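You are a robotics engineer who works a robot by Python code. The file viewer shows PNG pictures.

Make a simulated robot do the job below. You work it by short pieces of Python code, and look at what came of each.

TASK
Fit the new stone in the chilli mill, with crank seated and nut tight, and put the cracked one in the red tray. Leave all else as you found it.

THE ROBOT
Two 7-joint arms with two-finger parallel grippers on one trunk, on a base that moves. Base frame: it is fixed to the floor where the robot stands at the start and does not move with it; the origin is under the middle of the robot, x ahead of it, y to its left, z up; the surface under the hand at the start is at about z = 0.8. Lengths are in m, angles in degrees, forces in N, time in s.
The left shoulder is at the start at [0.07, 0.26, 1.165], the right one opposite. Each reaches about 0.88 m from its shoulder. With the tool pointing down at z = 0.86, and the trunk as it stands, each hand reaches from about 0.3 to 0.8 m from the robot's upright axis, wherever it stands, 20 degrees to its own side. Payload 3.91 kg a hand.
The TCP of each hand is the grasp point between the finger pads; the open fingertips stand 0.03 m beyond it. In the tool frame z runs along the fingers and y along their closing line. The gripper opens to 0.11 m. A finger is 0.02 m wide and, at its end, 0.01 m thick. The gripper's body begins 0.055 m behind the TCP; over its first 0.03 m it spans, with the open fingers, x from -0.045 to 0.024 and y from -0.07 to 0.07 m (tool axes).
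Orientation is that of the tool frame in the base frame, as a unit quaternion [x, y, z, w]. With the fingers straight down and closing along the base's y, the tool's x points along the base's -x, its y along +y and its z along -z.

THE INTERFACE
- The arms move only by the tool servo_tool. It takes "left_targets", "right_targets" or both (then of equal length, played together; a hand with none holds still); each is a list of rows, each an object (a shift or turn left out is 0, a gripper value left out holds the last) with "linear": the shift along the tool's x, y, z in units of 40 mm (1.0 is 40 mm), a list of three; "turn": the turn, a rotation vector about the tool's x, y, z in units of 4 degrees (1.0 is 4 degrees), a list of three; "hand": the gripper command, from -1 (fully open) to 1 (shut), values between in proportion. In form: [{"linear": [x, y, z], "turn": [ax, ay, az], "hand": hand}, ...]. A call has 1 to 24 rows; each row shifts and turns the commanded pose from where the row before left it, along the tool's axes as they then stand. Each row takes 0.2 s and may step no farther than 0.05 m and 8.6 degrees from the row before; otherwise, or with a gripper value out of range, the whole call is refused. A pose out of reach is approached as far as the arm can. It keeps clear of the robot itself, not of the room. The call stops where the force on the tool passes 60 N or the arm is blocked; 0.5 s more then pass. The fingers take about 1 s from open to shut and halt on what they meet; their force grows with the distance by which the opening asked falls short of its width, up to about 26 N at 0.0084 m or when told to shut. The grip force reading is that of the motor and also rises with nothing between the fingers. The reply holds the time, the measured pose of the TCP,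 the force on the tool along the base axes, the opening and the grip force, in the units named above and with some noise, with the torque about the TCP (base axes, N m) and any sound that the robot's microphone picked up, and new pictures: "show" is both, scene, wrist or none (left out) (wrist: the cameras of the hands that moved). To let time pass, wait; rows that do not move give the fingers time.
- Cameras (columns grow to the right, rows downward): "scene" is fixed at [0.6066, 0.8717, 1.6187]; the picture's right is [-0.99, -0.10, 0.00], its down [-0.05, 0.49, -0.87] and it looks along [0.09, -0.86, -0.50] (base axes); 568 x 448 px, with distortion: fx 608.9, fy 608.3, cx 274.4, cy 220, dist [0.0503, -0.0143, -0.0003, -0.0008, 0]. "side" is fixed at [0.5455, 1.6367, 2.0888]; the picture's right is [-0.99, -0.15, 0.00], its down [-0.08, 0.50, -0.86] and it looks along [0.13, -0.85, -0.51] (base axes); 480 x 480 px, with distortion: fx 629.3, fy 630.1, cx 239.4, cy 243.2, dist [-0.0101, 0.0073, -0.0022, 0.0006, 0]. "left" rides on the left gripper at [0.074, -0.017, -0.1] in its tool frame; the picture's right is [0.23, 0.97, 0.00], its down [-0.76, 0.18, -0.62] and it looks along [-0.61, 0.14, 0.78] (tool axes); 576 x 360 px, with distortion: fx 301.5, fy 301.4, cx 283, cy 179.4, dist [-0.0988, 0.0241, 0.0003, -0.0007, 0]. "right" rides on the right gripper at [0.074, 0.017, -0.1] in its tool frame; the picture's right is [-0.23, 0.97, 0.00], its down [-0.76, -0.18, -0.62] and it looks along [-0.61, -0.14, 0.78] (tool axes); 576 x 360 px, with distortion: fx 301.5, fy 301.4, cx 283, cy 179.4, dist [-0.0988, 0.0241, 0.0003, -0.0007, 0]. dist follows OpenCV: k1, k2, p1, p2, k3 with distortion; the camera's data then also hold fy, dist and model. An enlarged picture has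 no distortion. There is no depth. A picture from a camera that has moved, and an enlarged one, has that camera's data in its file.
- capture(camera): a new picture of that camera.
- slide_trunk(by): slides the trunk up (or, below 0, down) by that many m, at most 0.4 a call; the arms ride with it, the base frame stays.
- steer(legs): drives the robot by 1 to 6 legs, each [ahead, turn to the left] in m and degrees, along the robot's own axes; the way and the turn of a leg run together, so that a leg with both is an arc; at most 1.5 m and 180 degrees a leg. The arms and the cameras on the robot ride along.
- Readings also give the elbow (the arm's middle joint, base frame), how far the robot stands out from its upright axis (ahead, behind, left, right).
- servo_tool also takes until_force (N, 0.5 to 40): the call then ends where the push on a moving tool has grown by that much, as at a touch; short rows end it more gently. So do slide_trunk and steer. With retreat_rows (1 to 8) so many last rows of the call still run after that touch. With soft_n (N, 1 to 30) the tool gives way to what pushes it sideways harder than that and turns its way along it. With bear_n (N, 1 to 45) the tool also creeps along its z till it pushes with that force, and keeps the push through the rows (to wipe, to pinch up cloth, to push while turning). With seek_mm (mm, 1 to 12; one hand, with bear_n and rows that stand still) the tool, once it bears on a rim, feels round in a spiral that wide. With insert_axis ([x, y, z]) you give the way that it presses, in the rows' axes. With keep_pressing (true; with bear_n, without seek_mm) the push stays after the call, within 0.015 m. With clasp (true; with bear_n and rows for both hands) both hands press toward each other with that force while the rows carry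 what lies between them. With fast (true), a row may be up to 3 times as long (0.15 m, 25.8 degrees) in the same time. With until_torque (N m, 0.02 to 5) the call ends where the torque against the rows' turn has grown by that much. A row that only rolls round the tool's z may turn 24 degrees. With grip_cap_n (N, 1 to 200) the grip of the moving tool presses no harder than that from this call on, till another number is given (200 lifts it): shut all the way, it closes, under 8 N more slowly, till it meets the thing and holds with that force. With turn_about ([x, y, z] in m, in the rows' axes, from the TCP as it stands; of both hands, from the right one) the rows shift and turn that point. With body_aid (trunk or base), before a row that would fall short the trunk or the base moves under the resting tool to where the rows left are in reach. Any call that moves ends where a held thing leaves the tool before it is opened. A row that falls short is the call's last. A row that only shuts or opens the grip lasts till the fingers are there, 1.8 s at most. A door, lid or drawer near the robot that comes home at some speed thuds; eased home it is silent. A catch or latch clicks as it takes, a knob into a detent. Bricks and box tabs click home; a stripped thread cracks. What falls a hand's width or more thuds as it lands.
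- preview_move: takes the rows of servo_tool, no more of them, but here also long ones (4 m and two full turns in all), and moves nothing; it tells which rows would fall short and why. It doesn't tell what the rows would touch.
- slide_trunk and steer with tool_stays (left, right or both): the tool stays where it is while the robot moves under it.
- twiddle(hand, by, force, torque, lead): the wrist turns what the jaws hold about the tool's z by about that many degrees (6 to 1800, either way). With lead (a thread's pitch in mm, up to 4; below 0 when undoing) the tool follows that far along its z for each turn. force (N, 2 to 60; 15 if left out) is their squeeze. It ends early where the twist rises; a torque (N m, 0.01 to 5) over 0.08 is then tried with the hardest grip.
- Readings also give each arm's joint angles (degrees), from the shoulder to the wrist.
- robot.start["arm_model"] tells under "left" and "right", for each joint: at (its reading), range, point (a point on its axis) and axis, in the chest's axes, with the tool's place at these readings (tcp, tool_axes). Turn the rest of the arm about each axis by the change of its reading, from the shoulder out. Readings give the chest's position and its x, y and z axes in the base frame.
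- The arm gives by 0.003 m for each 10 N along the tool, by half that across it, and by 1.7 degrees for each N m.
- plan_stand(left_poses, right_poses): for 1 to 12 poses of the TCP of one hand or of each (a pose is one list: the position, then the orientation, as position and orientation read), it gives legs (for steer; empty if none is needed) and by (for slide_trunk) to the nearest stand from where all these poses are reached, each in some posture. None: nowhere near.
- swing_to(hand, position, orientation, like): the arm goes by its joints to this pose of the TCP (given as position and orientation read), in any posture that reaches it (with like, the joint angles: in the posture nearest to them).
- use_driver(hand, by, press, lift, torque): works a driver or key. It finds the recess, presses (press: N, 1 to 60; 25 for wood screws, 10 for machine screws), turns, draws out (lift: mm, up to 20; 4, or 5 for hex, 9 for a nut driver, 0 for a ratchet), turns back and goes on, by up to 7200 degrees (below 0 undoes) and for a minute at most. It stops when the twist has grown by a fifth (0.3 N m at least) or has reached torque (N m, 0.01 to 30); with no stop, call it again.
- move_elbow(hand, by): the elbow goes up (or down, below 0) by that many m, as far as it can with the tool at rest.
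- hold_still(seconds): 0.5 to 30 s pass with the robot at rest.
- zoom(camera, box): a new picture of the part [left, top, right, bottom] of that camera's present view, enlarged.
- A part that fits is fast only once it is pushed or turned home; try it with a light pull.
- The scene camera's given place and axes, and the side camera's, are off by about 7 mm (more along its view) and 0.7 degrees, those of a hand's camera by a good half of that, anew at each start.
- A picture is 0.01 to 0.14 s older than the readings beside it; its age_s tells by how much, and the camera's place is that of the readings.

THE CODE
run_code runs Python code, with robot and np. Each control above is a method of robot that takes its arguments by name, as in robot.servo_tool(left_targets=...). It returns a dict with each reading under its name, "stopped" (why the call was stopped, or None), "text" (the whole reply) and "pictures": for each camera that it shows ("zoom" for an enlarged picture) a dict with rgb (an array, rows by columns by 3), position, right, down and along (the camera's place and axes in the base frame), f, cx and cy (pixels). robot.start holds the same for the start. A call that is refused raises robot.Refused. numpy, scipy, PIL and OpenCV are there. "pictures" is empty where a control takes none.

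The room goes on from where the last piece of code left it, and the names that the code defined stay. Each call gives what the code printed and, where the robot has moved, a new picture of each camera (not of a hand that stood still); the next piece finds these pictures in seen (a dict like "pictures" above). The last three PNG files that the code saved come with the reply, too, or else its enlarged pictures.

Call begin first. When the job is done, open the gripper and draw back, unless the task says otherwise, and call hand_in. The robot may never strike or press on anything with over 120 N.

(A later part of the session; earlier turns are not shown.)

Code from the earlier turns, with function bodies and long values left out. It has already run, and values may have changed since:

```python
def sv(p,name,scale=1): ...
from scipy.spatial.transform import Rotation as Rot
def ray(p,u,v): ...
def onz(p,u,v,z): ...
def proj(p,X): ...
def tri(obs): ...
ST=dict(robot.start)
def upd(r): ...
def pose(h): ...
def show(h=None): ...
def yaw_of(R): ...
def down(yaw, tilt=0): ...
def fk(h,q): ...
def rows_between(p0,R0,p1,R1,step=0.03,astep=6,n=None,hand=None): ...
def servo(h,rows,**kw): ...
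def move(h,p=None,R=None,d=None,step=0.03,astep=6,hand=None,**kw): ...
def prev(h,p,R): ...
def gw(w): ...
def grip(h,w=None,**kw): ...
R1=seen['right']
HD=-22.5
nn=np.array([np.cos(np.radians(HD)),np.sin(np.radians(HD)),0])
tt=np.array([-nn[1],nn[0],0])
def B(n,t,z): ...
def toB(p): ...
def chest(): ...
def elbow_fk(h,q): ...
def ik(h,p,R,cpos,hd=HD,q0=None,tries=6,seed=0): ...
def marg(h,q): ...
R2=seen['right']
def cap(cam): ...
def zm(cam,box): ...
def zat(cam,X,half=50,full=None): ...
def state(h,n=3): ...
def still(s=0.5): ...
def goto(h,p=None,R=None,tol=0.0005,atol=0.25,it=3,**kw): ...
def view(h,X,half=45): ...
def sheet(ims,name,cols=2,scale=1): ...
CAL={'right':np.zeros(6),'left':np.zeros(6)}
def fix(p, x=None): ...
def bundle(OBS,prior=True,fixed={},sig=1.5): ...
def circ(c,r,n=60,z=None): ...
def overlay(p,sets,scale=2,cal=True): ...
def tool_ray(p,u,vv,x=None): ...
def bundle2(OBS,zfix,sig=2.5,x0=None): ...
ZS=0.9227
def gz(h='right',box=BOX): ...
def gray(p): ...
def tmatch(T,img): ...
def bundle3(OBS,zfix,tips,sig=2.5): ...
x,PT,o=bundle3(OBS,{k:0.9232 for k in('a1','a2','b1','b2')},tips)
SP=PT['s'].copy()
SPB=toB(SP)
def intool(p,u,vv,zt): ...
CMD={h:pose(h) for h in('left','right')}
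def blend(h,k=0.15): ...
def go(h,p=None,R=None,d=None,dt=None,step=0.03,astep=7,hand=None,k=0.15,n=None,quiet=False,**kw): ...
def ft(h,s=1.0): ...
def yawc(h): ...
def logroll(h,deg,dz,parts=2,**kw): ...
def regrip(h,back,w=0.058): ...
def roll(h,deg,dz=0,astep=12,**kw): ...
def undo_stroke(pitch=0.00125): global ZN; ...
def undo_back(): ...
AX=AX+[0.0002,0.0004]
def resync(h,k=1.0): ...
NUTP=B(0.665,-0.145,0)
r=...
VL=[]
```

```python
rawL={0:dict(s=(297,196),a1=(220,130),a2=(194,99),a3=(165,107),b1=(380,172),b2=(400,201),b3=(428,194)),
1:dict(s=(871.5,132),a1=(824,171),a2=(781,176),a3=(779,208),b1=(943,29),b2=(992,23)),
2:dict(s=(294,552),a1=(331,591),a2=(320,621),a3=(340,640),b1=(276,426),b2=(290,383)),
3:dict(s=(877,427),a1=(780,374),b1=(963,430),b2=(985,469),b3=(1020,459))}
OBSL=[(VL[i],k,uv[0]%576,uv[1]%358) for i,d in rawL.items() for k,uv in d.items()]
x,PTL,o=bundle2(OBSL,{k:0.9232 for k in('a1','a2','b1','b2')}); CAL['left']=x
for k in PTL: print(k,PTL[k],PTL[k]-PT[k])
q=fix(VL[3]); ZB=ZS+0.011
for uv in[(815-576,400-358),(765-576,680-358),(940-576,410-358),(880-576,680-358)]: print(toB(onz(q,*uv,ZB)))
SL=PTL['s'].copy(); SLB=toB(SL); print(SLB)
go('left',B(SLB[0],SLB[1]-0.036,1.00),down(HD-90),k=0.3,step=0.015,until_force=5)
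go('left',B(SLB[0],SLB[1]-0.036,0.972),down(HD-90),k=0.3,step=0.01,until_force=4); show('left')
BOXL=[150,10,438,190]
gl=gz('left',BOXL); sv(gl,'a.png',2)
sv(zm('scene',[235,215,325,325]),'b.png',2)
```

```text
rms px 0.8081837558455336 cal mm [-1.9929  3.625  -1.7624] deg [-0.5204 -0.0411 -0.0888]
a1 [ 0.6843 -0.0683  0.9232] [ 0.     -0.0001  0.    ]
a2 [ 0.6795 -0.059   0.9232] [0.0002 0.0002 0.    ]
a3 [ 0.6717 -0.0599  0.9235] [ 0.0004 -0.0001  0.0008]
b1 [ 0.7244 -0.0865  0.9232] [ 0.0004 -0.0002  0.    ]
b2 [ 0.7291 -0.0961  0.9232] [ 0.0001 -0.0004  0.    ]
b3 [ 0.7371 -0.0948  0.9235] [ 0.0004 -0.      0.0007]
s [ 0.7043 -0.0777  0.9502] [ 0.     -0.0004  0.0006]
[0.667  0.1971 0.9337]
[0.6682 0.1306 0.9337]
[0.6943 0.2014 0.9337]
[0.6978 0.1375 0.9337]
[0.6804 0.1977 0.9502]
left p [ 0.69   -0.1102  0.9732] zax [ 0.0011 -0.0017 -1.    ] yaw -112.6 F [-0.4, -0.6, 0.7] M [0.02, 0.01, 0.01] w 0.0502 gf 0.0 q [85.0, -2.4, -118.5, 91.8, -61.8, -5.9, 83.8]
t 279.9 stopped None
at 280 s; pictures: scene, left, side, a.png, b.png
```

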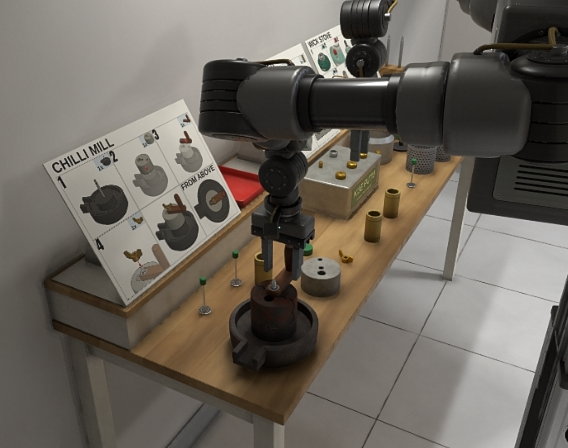

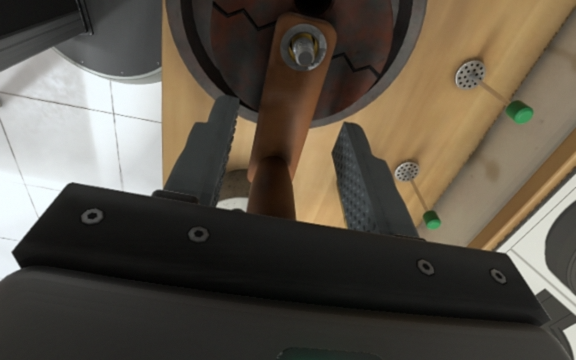

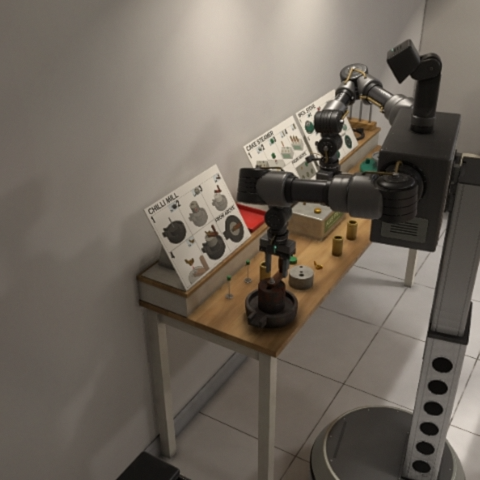

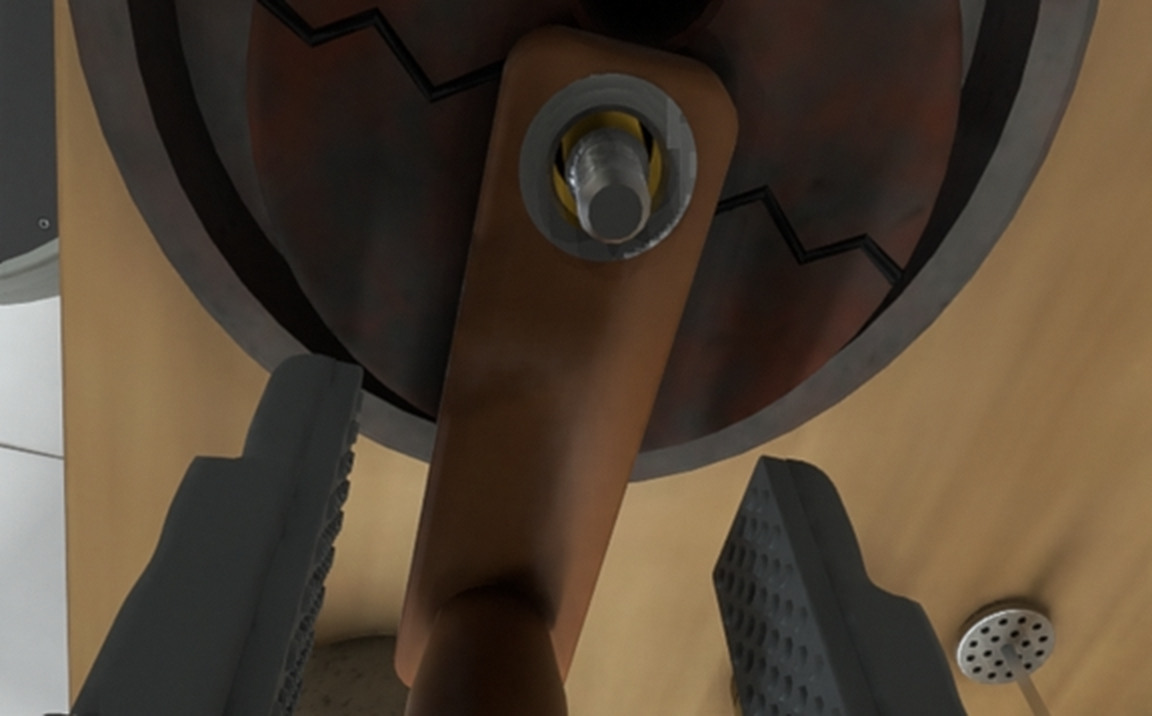

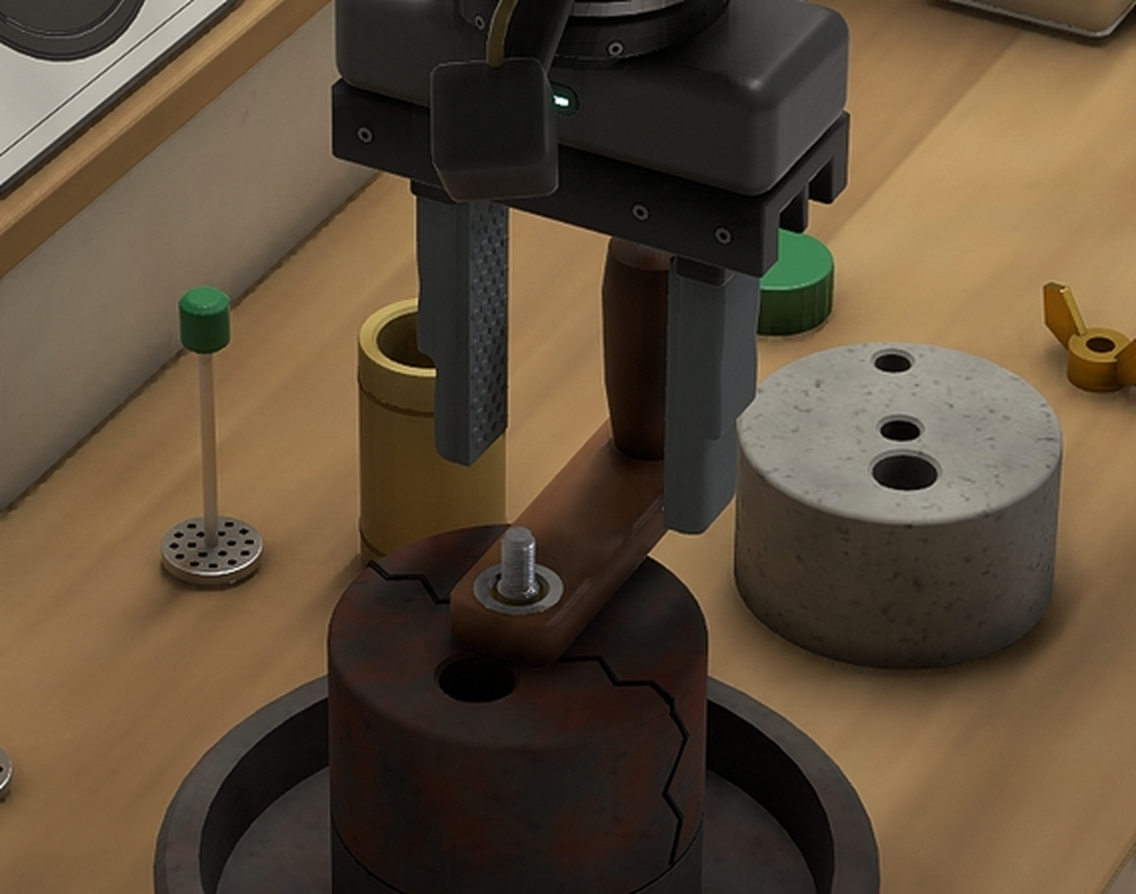

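```python
for nm,uvs,zt in[('tips',[(362,366),(762,456),(714,575)],0.03),('bar',[(497,100),(738,130),(402,640),(573,660),(609,167)],0.9725-ZB)]:
    print(nm,[ (intool(gl,u/2,v_/2,zt)*1000).round(1) for u,v_ in uvs])
r=go('left',d=[0,0,-0.012],step=0.003,k=0,until_force=3)
if not r['stopped']: r=go('left',d=[0,0,-0.012],step=0.001,k=0,until_force=3)
show('left'); ZL_touch=pose('left')[0][2]
go('left',d=[0,0,0.002],k=0.3); print(ft('left')); show('left')
gl=gz('left',BOXL); sv(gl,'a.png',2)
```

```text
tips [array([  8.4, -25.3,  30. ]), array([ 8.1, 26.9, 30. ]), array([-11.,  27.,  30.])]
bar [array([ 39.5, -15.2,  38.8]), array([42.7, 12.4, 38.8]), array([-39.2, -13.4,  38.8]), array([-36.9,  13.6,  38.8]), array([35.5, -0.9, 38.8])]
STOP stopped in row 12 (left hand): the force on the tool changed by as much as was asked; the commanded pose now lies on the row's line, as far along as the tool got []
left p [ 0.6915 -0.1104  0.9522] zax [ 0.0011 -0.0017 -1.    ] yaw -112.4 F [-0.3, -0.4, 0.7] M [-0.02, 0.0, 0.0] w 0.0502 gf 0.1 q [83.1, -3.1, -120.8, 89.3, -59.5, -6.6, 82.3]
t 285.2 stopped None
(array([ 0.1, -0.4, -0.2]), array([0.01, 0.03, 0.  ]))
left p [ 0.6907 -0.1095  0.9536] zax [ 0.0011 -0.0017 -1.    ] yaw -112.4 F [0.1, -0.4, -0.2] M [0.01, 0.03, 0.0] w 0.0502 gf 0.2 q [83.3, -3.1, -120.6, 89.6, -59.7, -6.5, 82.5]
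t 287.3 stopped None
at 287 s; pictures: scene, left, side, a.png
```

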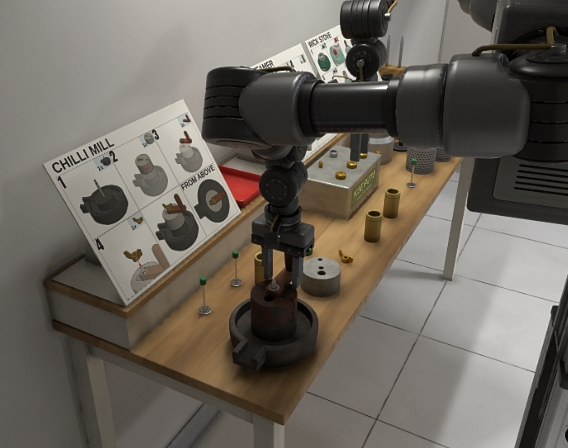

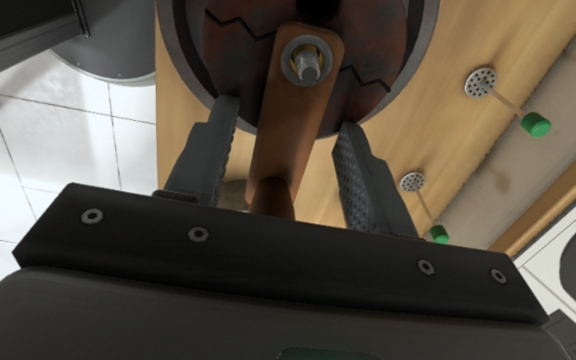

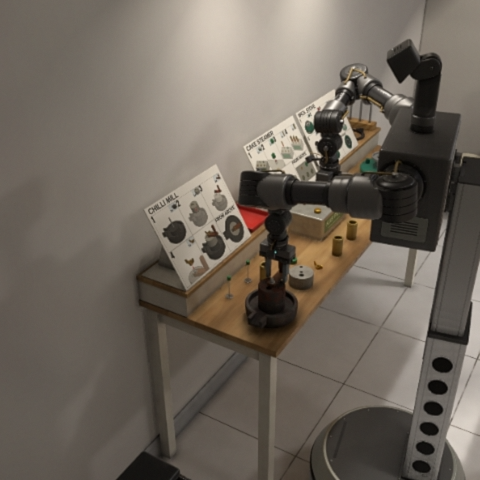

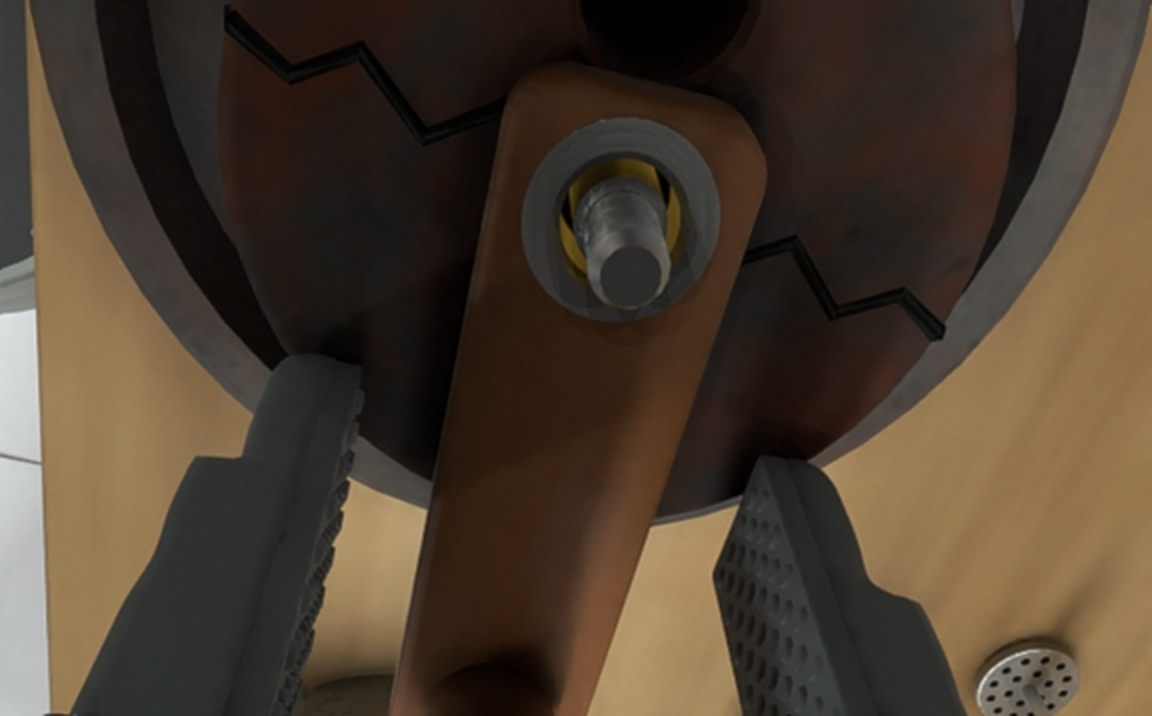

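```python
zt=0.9540-ZB
pts=[intool(gl,u/2,v_/2,zt)*1000 for u,v_ in[(497,135),(765,180),(392,700),(587,710),(621,220)]]; print(np.round(pts,1))
p,R=CMD['left']
go('left',p+R.apply([0,-0.0010,0]),R*Rot.from_euler('z',-1.0,degrees=True),k=0)
grip('left',0.034)
grip('left',None,grip_cap_n=8); print(ft('left'),ST['left_grip_width'])
grip('left',None,grip_cap_n=200); print(ft('left'),ST['left_grip_width']); show('left')
CR_SEAT=(CMD['left'][0].copy(),CMD['left'][1]); CR_SEAT_READ=pose('left'); print(CR_SEAT[0])
gl_seat=gz('left',BOXL); sv(gl_seat,'a.png',2)
```

```text
[[ 40.6 -14.6  20.3]
 [ 42.7  13.6  20.3]
 [-36.8 -13.5  20.3]
 [-32.2  14.3  20.3]
 [ 35.4   0.   20.3]]
(array([ 1. ,  0.5, -0.5]), array([ 0.02, -0.02, -0.03])) 0.0275
(array([0.2, 0.4, 0. ]), array([0.02, 0.02, 0.02])) 0.0273
left p [ 0.6896 -0.1106  0.9534] zax [-0.0017 -0.0011 -1.    ] yaw -111.5 F [0.2, 0.4, 0.0] M [0.02, 0.02, 0.02] w 0.0273 gf 24.1 q [83.2, -3.1, -120.4, 89.7, -60.0, -6.7, 83.5]
t 292.6 stopped None
[ 0.6895 -0.11    0.954 ]
at 293 s; pictures: scene, left, side, a.png
```

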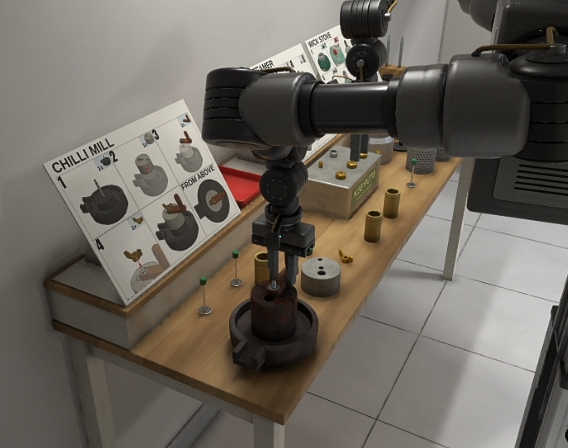

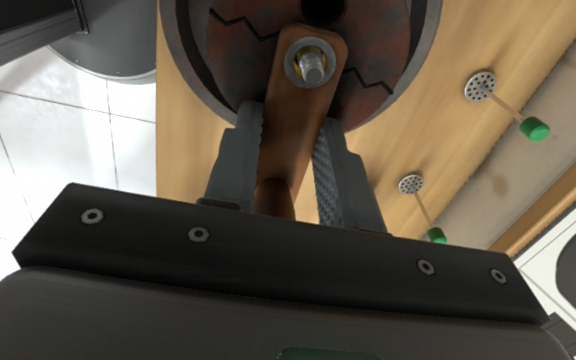

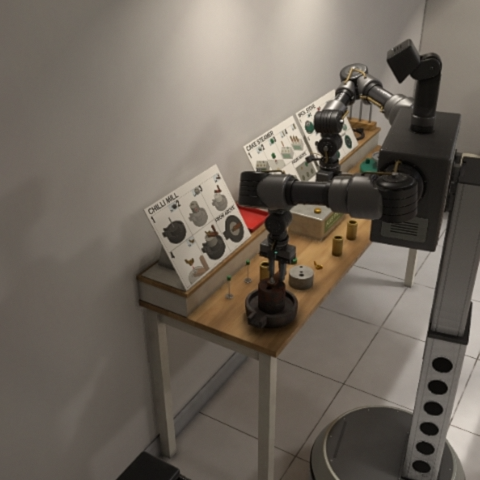

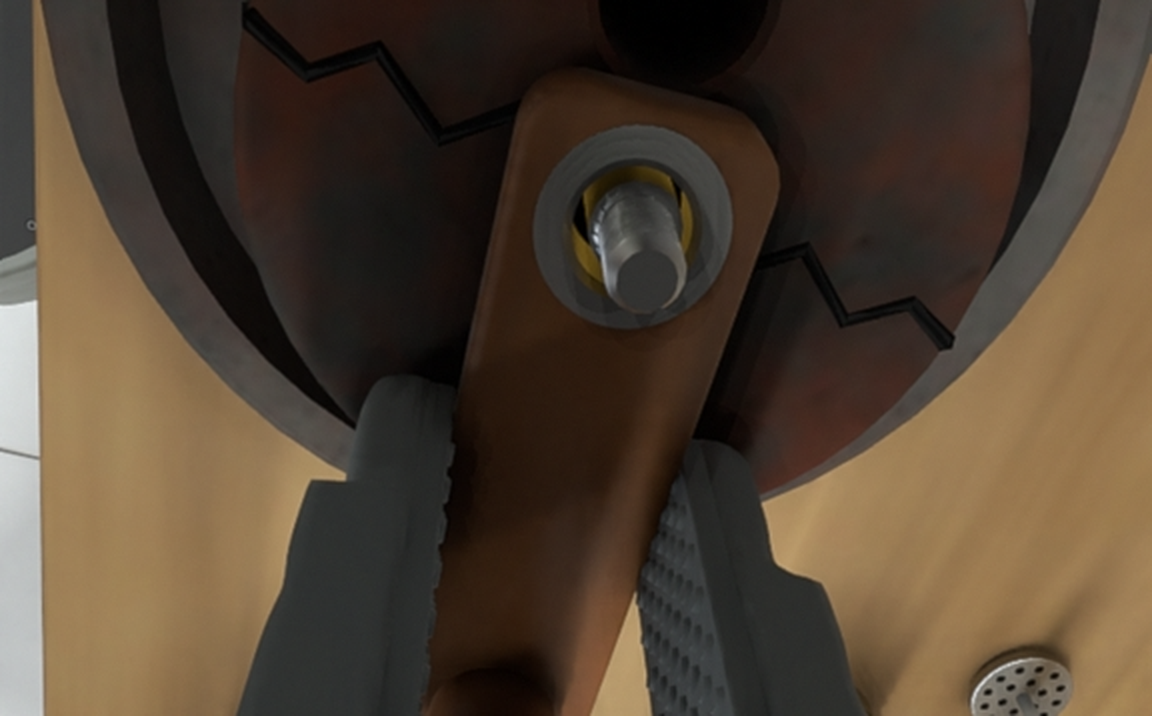

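```python
LIFT=[];SCL=[]
tot=0
for dz in(0.004,0.006,0.010,0.012,0.013):
    r=go('left',d=[0,0,dz],step=0.002,k=0,until_force=5); tot+=dz
    print(round(tot,3),ft('left',.5),pose('left')[0],ST['left_grip_width'])
    LIFT.append((tot,gz('left',[220,0,400,112]))); SCL.append(zm('scene',[245,235,310,310]))
    if r['stopped']: break
sheet([g for t_,g in LIFT],'a.png'); sheet(SCL[1:],'b.png')
```

```text
0.004 (array([ 0.6,  0.6, -0.3]), array([ 0.  , -0.02,  0.01])) [ 0.6898 -0.1107  0.9574] 0.0273
0.01 (array([ 0.6, -0.3, -0.2]), array([-0.02,  0.02,  0.01])) [ 0.6901 -0.1102  0.9639] 0.0273
0.02 (array([-0.8,  0. , -0.7]), array([0.01, 0.  , 0.01])) [ 0.6879 -0.1099  0.9729] 0.0273
0.032 (array([ 0.8, -0.2, -0.2]), array([0.  , 0.  , 0.01])) [ 0.6914 -0.1104  0.984 ] 0.0273
0.045 (array([ 0.9,  0. , -1. ]), array([-0.02,  0.  ,  0.  ])) [ 0.6892 -0.1105  0.9998] 0.0273
at 304 s; pictures: scene, left, side, a.png, b.png
```

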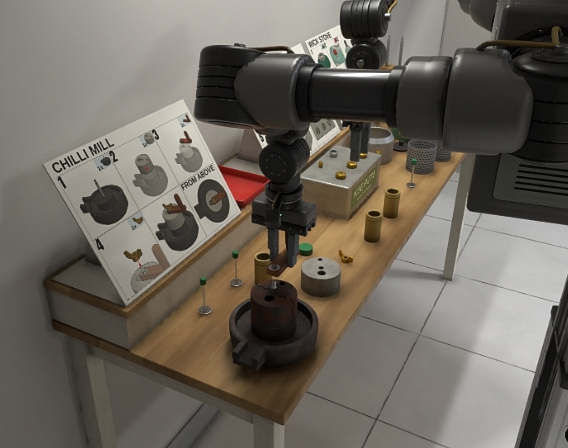

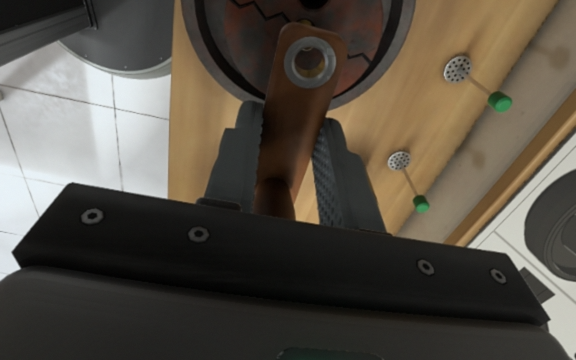

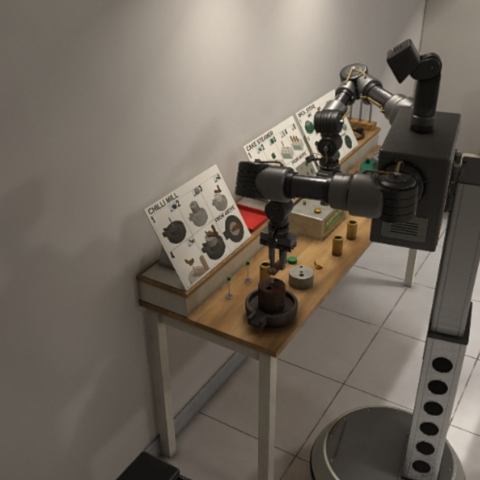

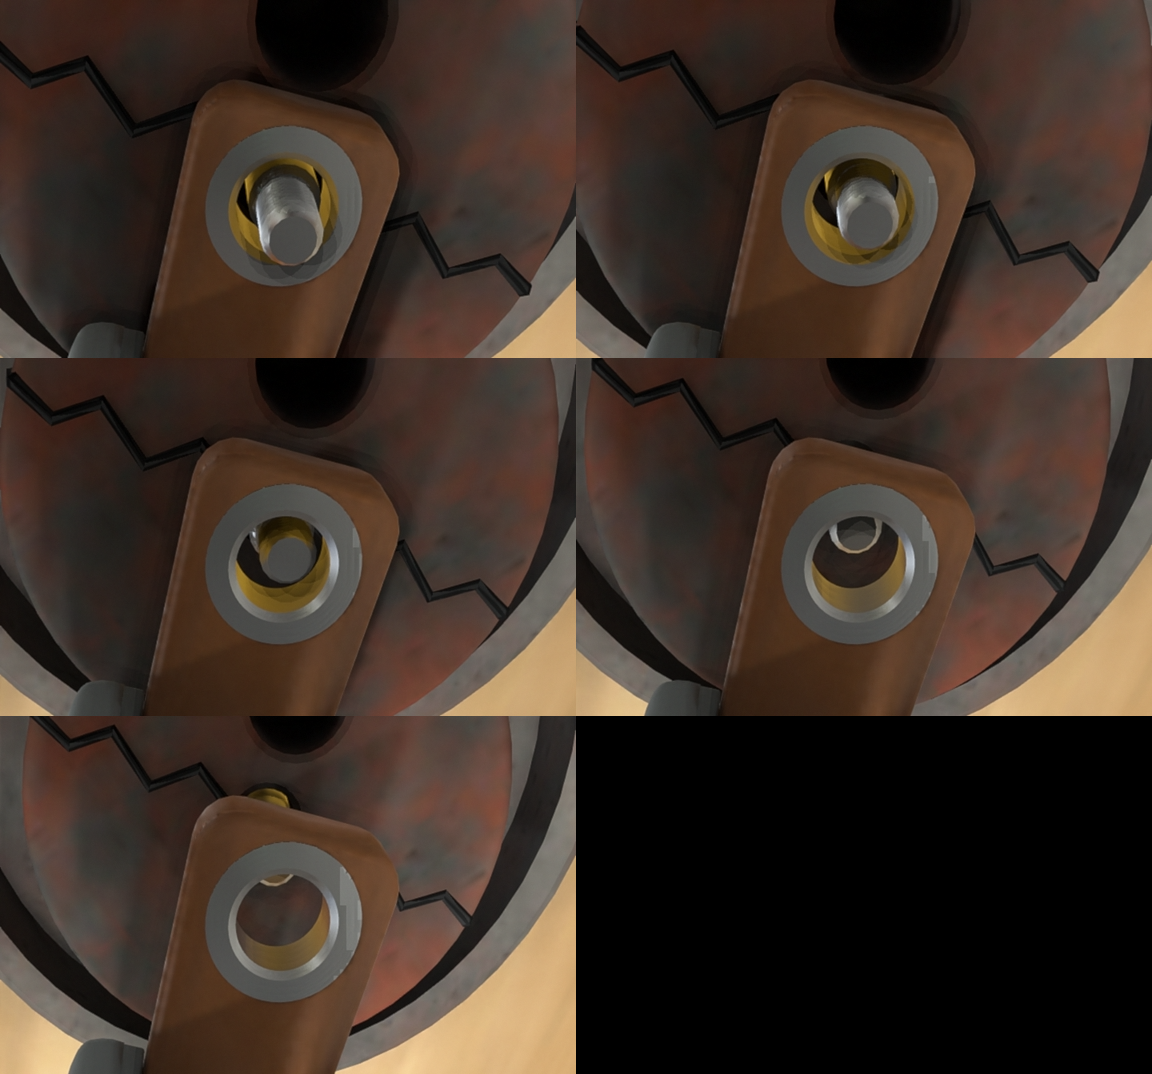

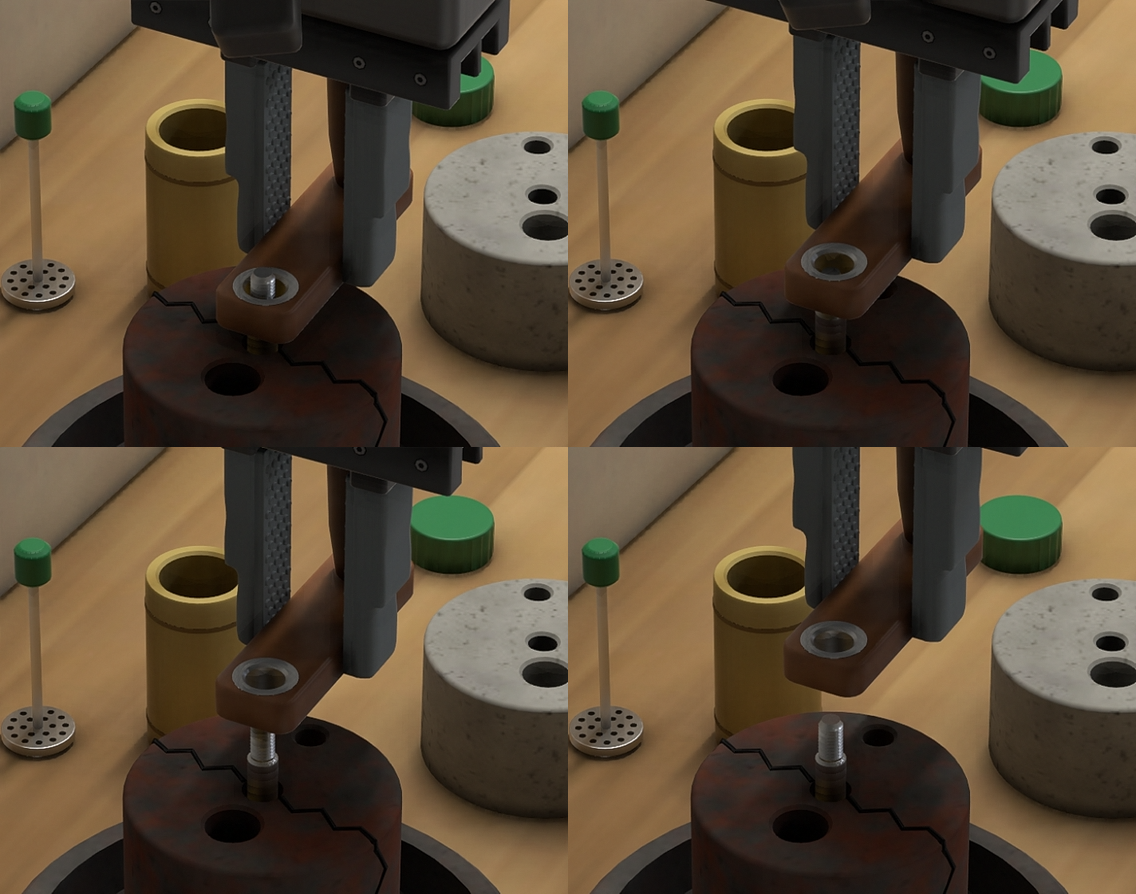

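```python
go('left',d=[0,0,0.08]); go('left',B(0.70,0.47,1.25),CR_SEAT[1]); show('left')
R2['h']='right'
go('right',B(0.74,-0.17,1.13),down(HD+100))
go('right',B(0.80,-0.17,1.13),down(HD+20)); show('right')
R3=cap('right'); R3['h']='right'; R3['tcp'],R3['R']=pose('right')
sv(R3,'a.png',2); sv(R2,'b.png',2)
```

```text
left p [0.8269 0.166  1.248 ] zax [-0.0017 -0.0011 -1.    ] yaw -111.5 F [-0.2, -0.1, -0.5] M [0.02, 0.03, 0.01] w 0.0273 gf 24.7 q [124.2, 37.8, -121.8, 105.1, -74.0, 23.0, 53.8]
t 309.2 stopped None
right p [ 0.6754 -0.4615  1.1283] zax [-0.004   0.0021 -1.    ] yaw -2.6 F [0.2, -0.6, -0.6] M [0.02, 0.01, -0.01] w 0.0401 gf 0.0 q [105.5, 44.7, -115.3, 107.2, -73.2, 6.5, 141.3]
t 316.4 stopped None
at 316 s; pictures: scene, right, left, side, a.png, b.png
```

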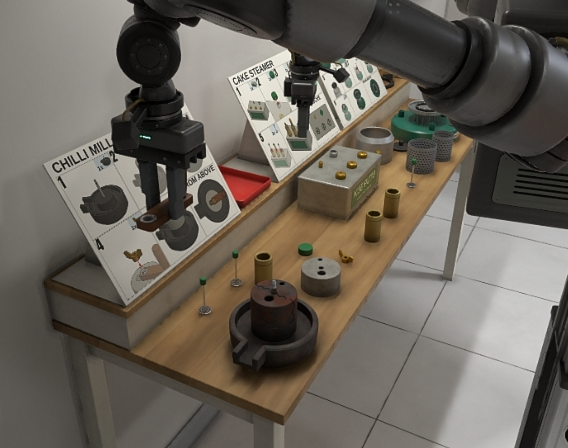

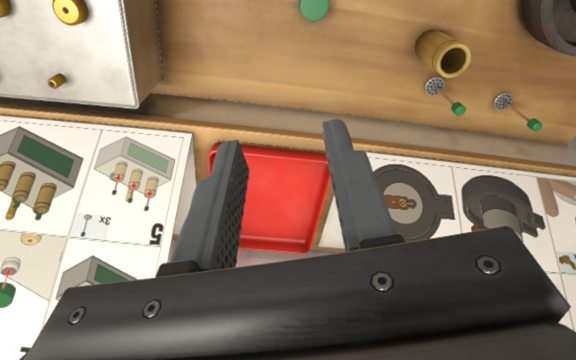

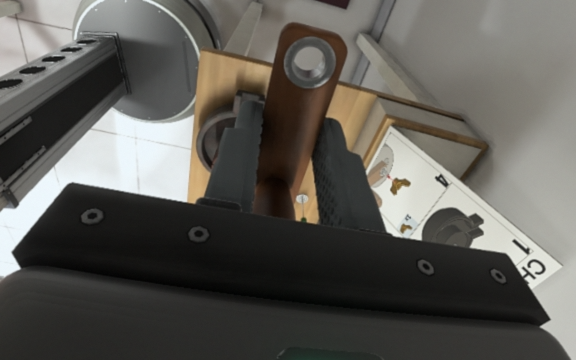

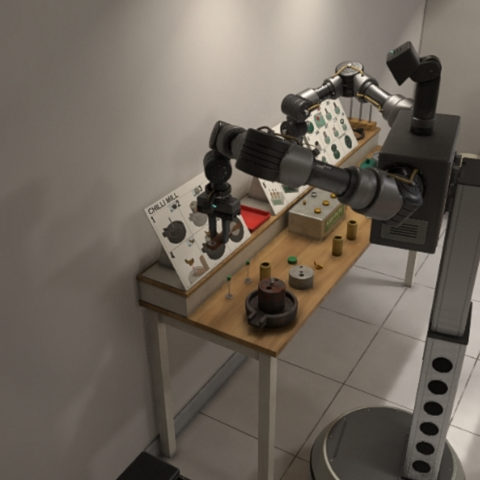

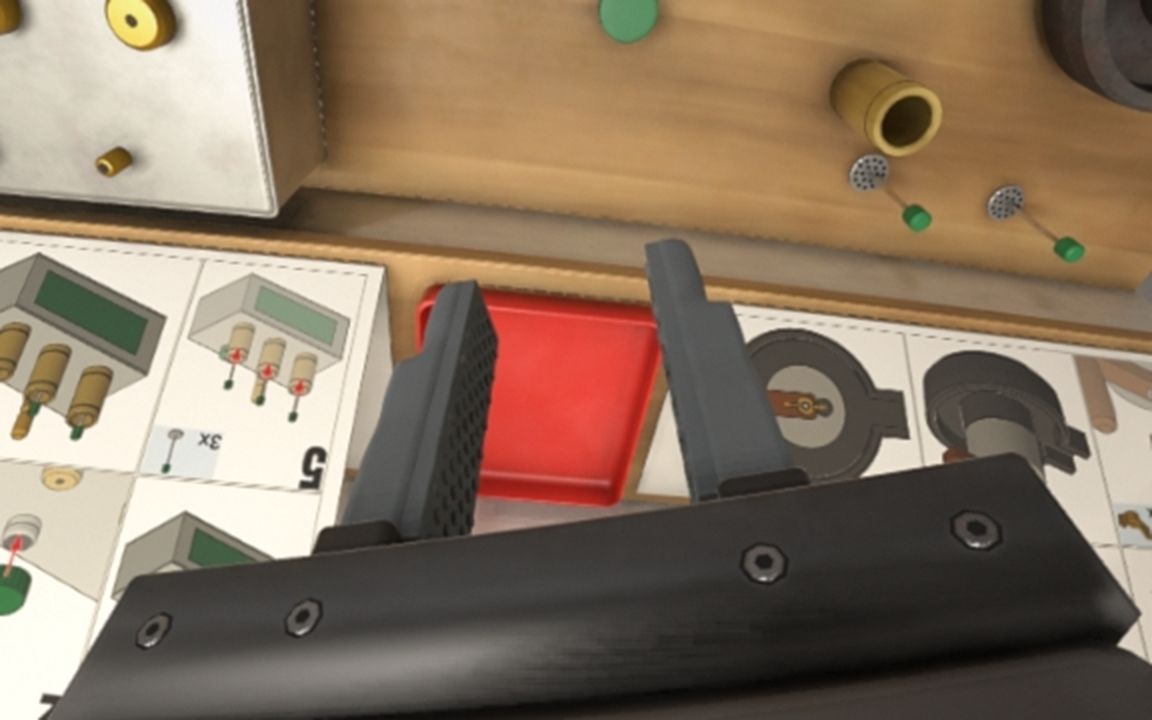

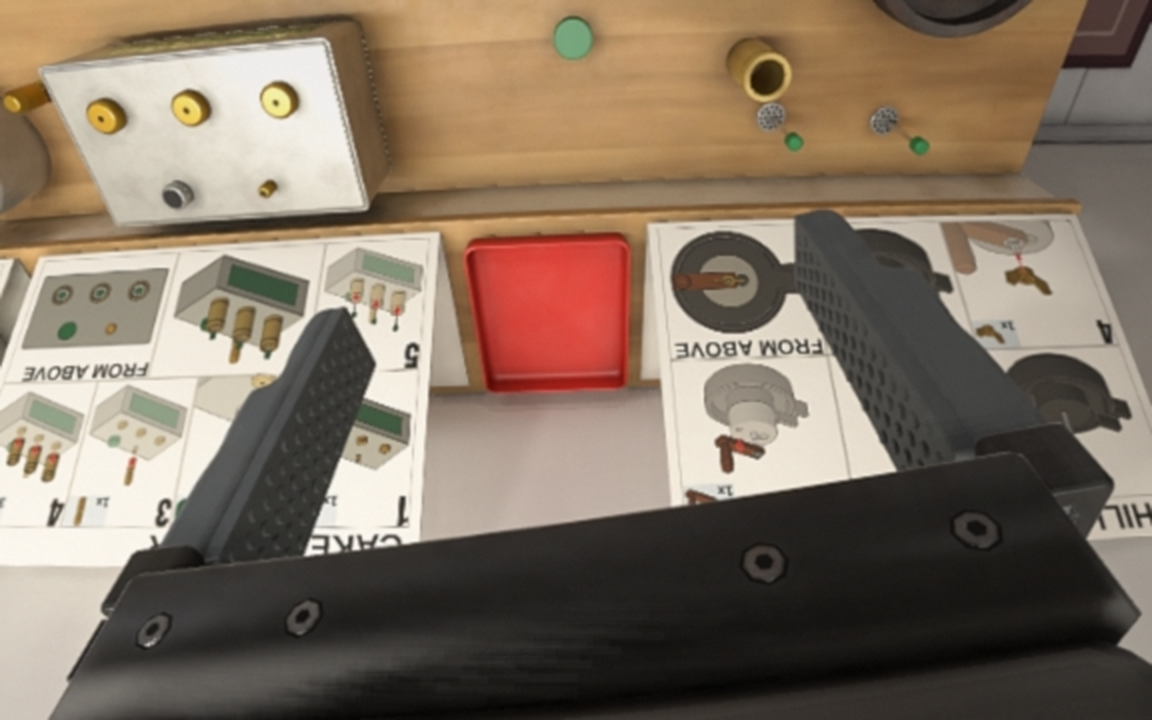

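```python
a,b=fix(R3),fix(R2)
for nm,o in[('cardR base',[(a,385/2,267/2),(b,439/2,233/2)]),('tray FR rim',[(a,418/2,303/2),(b,467/2,246/2)]),('tray BL rim',[(a,615/2,505/2),(b,626/2,388/2)]),('cardR 5 corner',[(a,318/2,487/2),(b,421/2,368/2)])]:
    X,e=tri(o); print(nm,toB(X),e)
for nm,uv,z in[('FR',(467,246),.915),('FL',(629,238),.915),('BR',(488,392),.915),('BL',(626,388),.915),('cardL base',(647,224),.895),('cardR base',(439,233),.895),('shelf back',(640,388),.89)]:
    print(nm,toB(onz(b,uv[0]/2,uv[1]/2,z)))
for z in(1.0,1.1): print(toB(onz(b,670/2,505/2,z)),toB(onz(b,420/2,540/2,z)))
for n_,tl in[(0.99,0),(0.98,0)]:
    r=robot.preview_move(right_targets=rows_between(*CMD['right'],B(n_,-0.165,0.945),down(HD+5,tl),n=12)); print(r['text'])
```

```text
cardR base [ 0.9107 -0.2669  0.9097] [0.0011 0.0011]
tray FR rim [ 0.8992 -0.2336  0.9619] [0.0012 0.0012]
tray BL rim [ 1.0993 -0.0944  0.9217] [0.0008 0.0008]
cardR 5 corner [ 0.9808 -0.2776  1.0227] [0.0014 0.0014]
FR [ 0.9228 -0.2426  0.915 ]
FL [ 0.9222 -0.0917  0.915 ]
BR [ 1.1034 -0.2467  0.915 ]
BL [ 1.1047 -0.0932  0.915 ]
cardL base [ 0.9183 -0.0731  0.895 ]
cardR base [ 0.9176 -0.2719  0.895 ]
shelf back [ 1.127  -0.0751  0.89  ]
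[ 1.2037 -0.0496  1.    ] [ 1.2574 -0.3397  1.    ]
[ 1.0763 -0.0692  1.1   ] [ 1.1172 -0.2904  1.1   ]
right hand would fall short: row 12 (row 12: joint 3 at its end (1 is at the shoulder); short by 0.011 m and 1.0 degrees; another posture of the arm reaches the last pose; with body_aid the robot looks for a place from which the rows are in reach)
every row is in reach
at 316 s; pictures: scene, side
```

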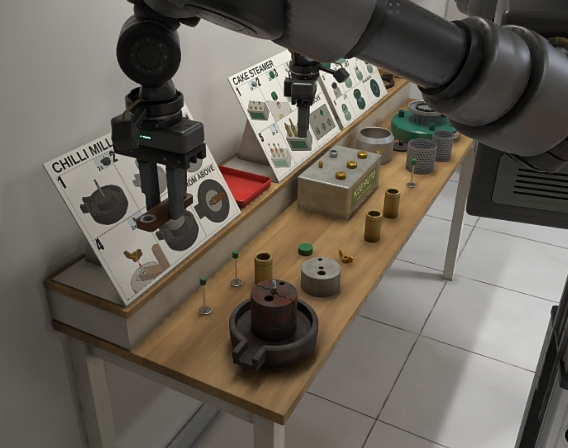

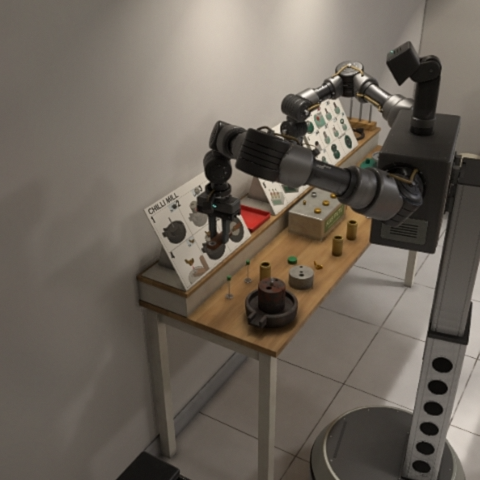

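```python
go('right',B(0.70,0.0,1.10),down(HD+90),hand=-1)
go('right',[AX[0],AX[1],1.02],down(HD+90),k=0.3)
vo=view('right',[*AX,ZS],60); sv(vo,'a.png',2)
go('right',[AX[0],AX[1],0.965],down(HD+90),k=0.3,step=0.015)
vo2=view('right',[*AX,ZS],100); sv(vo2,'b.png',2); show('right')
```

```text
right p [ 0.7028 -0.0757  0.9642] zax [-0.0022 -0.0039 -1.    ] yaw 67.6 F [0.5, -0.3, 0.3] M [0.02, 0.04, 0.01] w 0.1101 gf 0.0 q [84.4, -11.9, -119.0, 80.5, -61.8, -0.9, 103.7]
t 324.3 stopped None
at 324 s; pictures: scene, right, side, a.png, b.png
```

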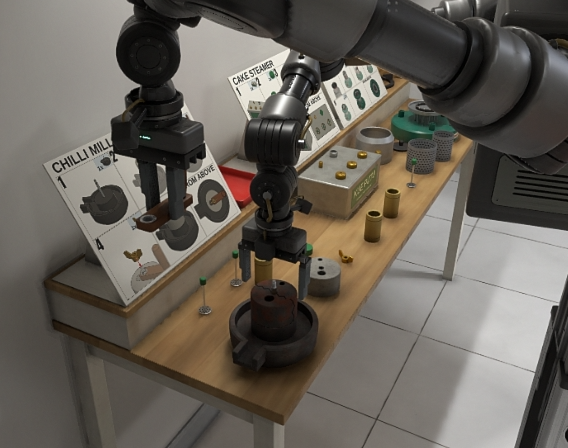

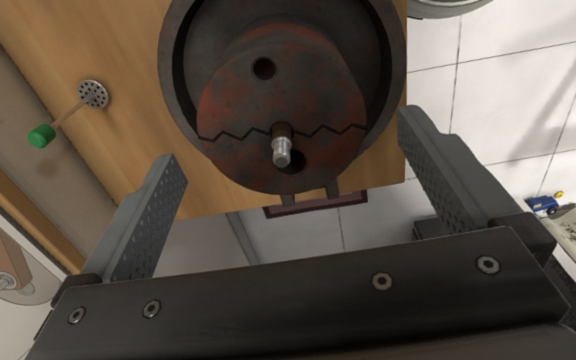

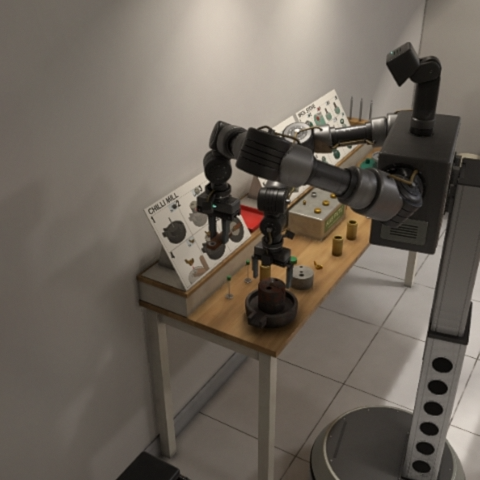

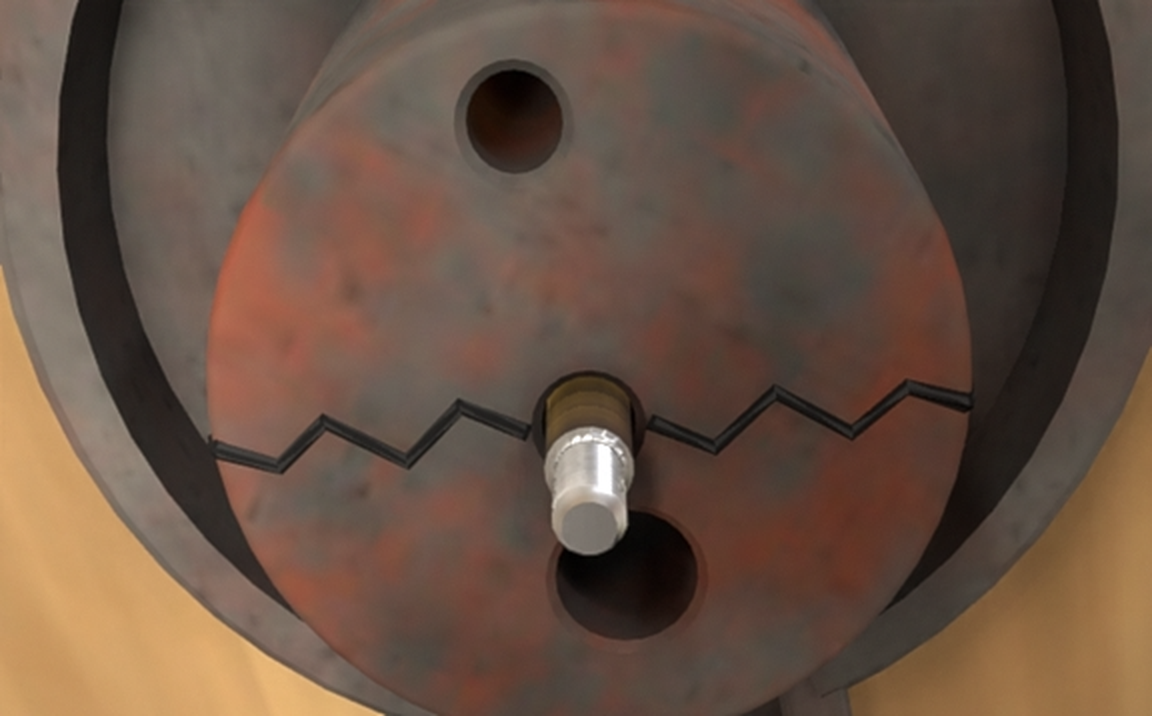

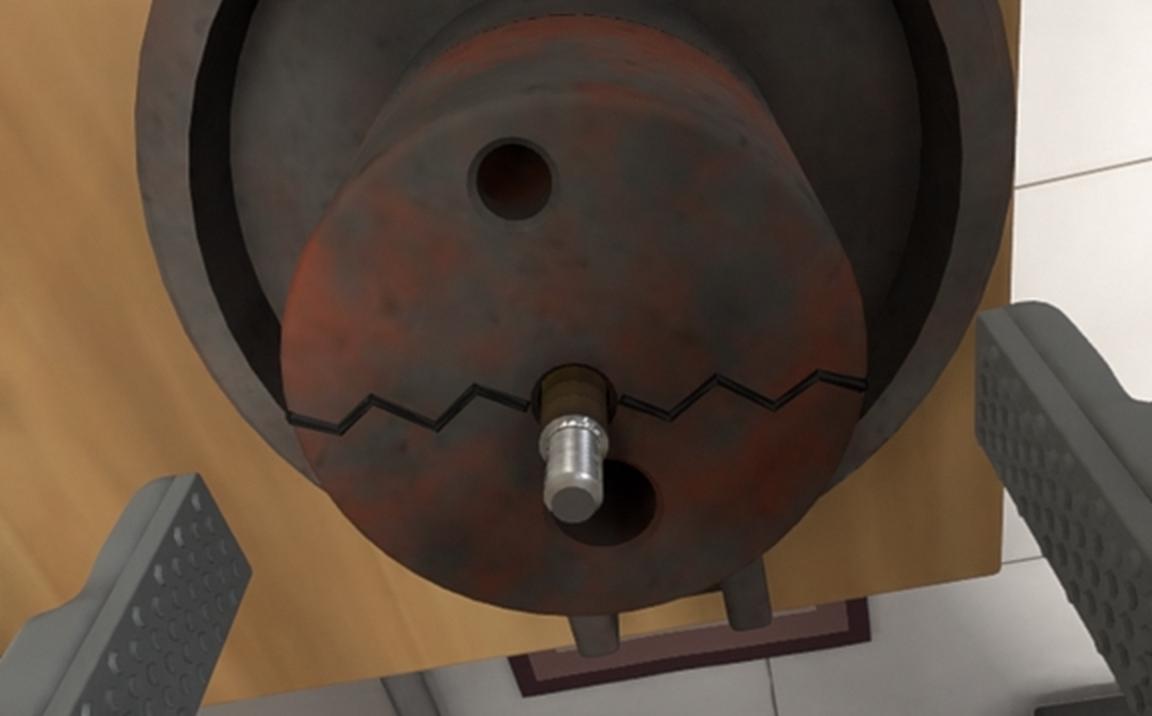

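```python
for vv,c_,d_,s_ in[(vo,(589,424),(513,116),(589,527)),(vo2,(574,403),(513,179),(573,504))]:
    q=fix(vv); Cc=onz(q,c_[0]/2,c_[1]/2,ZS); Dd=onz(q,d_[0]/2,d_[1]/2,ZS); Ss=onz(q,s_[0]/2,s_[1]/2,SP[2])
    print(toB(Cc),toB(Dd),toB(Ss),'r',np.linalg.norm(Dd-Cc),np.linalg.norm((Dd-Ss)[:2]),'ang',np.degrees(np.arctan2((Dd-Cc)@nn,-(Dd-Cc)@tt)),np.degrees(np.arctan2((Dd-Ss)@nn,-(Dd-Ss)@tt)))
q=fix(vo)
print('drive dia',np.linalg.norm(onz(q,467/2,120/2,ZS-.001)-onz(q,563/2,120/2,ZS-.001)),'ctr dia',np.linalg.norm(onz(q,535/2,424/2,ZS-.001)-onz(q,644/2,424/2,ZS-.001)),'shaft',np.linalg.norm(onz(q,545/2,470/2,ZS+.012)-onz(q,634/2,470/2,ZS+.012)))
print('spindle in tool',intool(vo2,573/2,504/2,0.9645-SP[2]))
go('right',[AX[0]+0.0003,AX[1]-0.0003,0.918],down(HD+90),k=0.2,step=0.008,until_force=4)
F0=ft('right',1.5); print('tare',F0)
grip('right',0.094); grip('right',None,grip_cap_n=10); print(ft('right'),ST['right_grip_width'])
grip('right',None,grip_cap_n=200); print(ft('right'),ST['right_grip_width']); show('right'); print(CMD['right'][0])
BOXS=[140,60,428,270]
gs0=gz('right',BOXS); sv(gs0,'a.png',2)
```

```text
[0.6787 0.1986 0.9227] [0.679  0.1641 0.9227] [0.6787 0.1991 0.9496] r 0.03448199308335455 0.03506788124068923 ang 0.4686880510783685 0.47595230407543926
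[0.6794 0.1978 0.9227] [0.6796 0.1633 0.9227] [0.6793 0.198  0.9496] r 0.03451570400579905 0.034722485590749676 ang 0.2219570292702898 0.46286504525462346
drive dia 0.010205072542915958 ctr dia 0.012880477360058276 shaft 0.00999180370470676
spindle in tool [ 0.0008 -0.0011  0.0149]
tare (array([ 0.5, -0.2, -0.4]), array([-0.02, -0.02,  0.  ]))
(array([-2. ,  2.5, -0.2]), array([ 0.05, -0.13,  0.05])) 0.0901
(array([-0.5,  0.7, -0.5]), array([-0.01, -0.04,  0.05])) 0.0899
right p [ 0.7048 -0.0765  0.9177] zax [-0.0011  0.0017 -1.    ] yaw 67.6 F [-0.5, 0.7, -0.5] M [-0.01, -0.04, 0.05] w 0.0899 gf 26.1 q [78.2, -12.2, -120.1, 74.0, -60.3, -3.7, 98.5]
t 333.0 stopped None
[ 0.7044 -0.0771  0.9177]
at 333 s; pictures: scene, right, side, a.png
```

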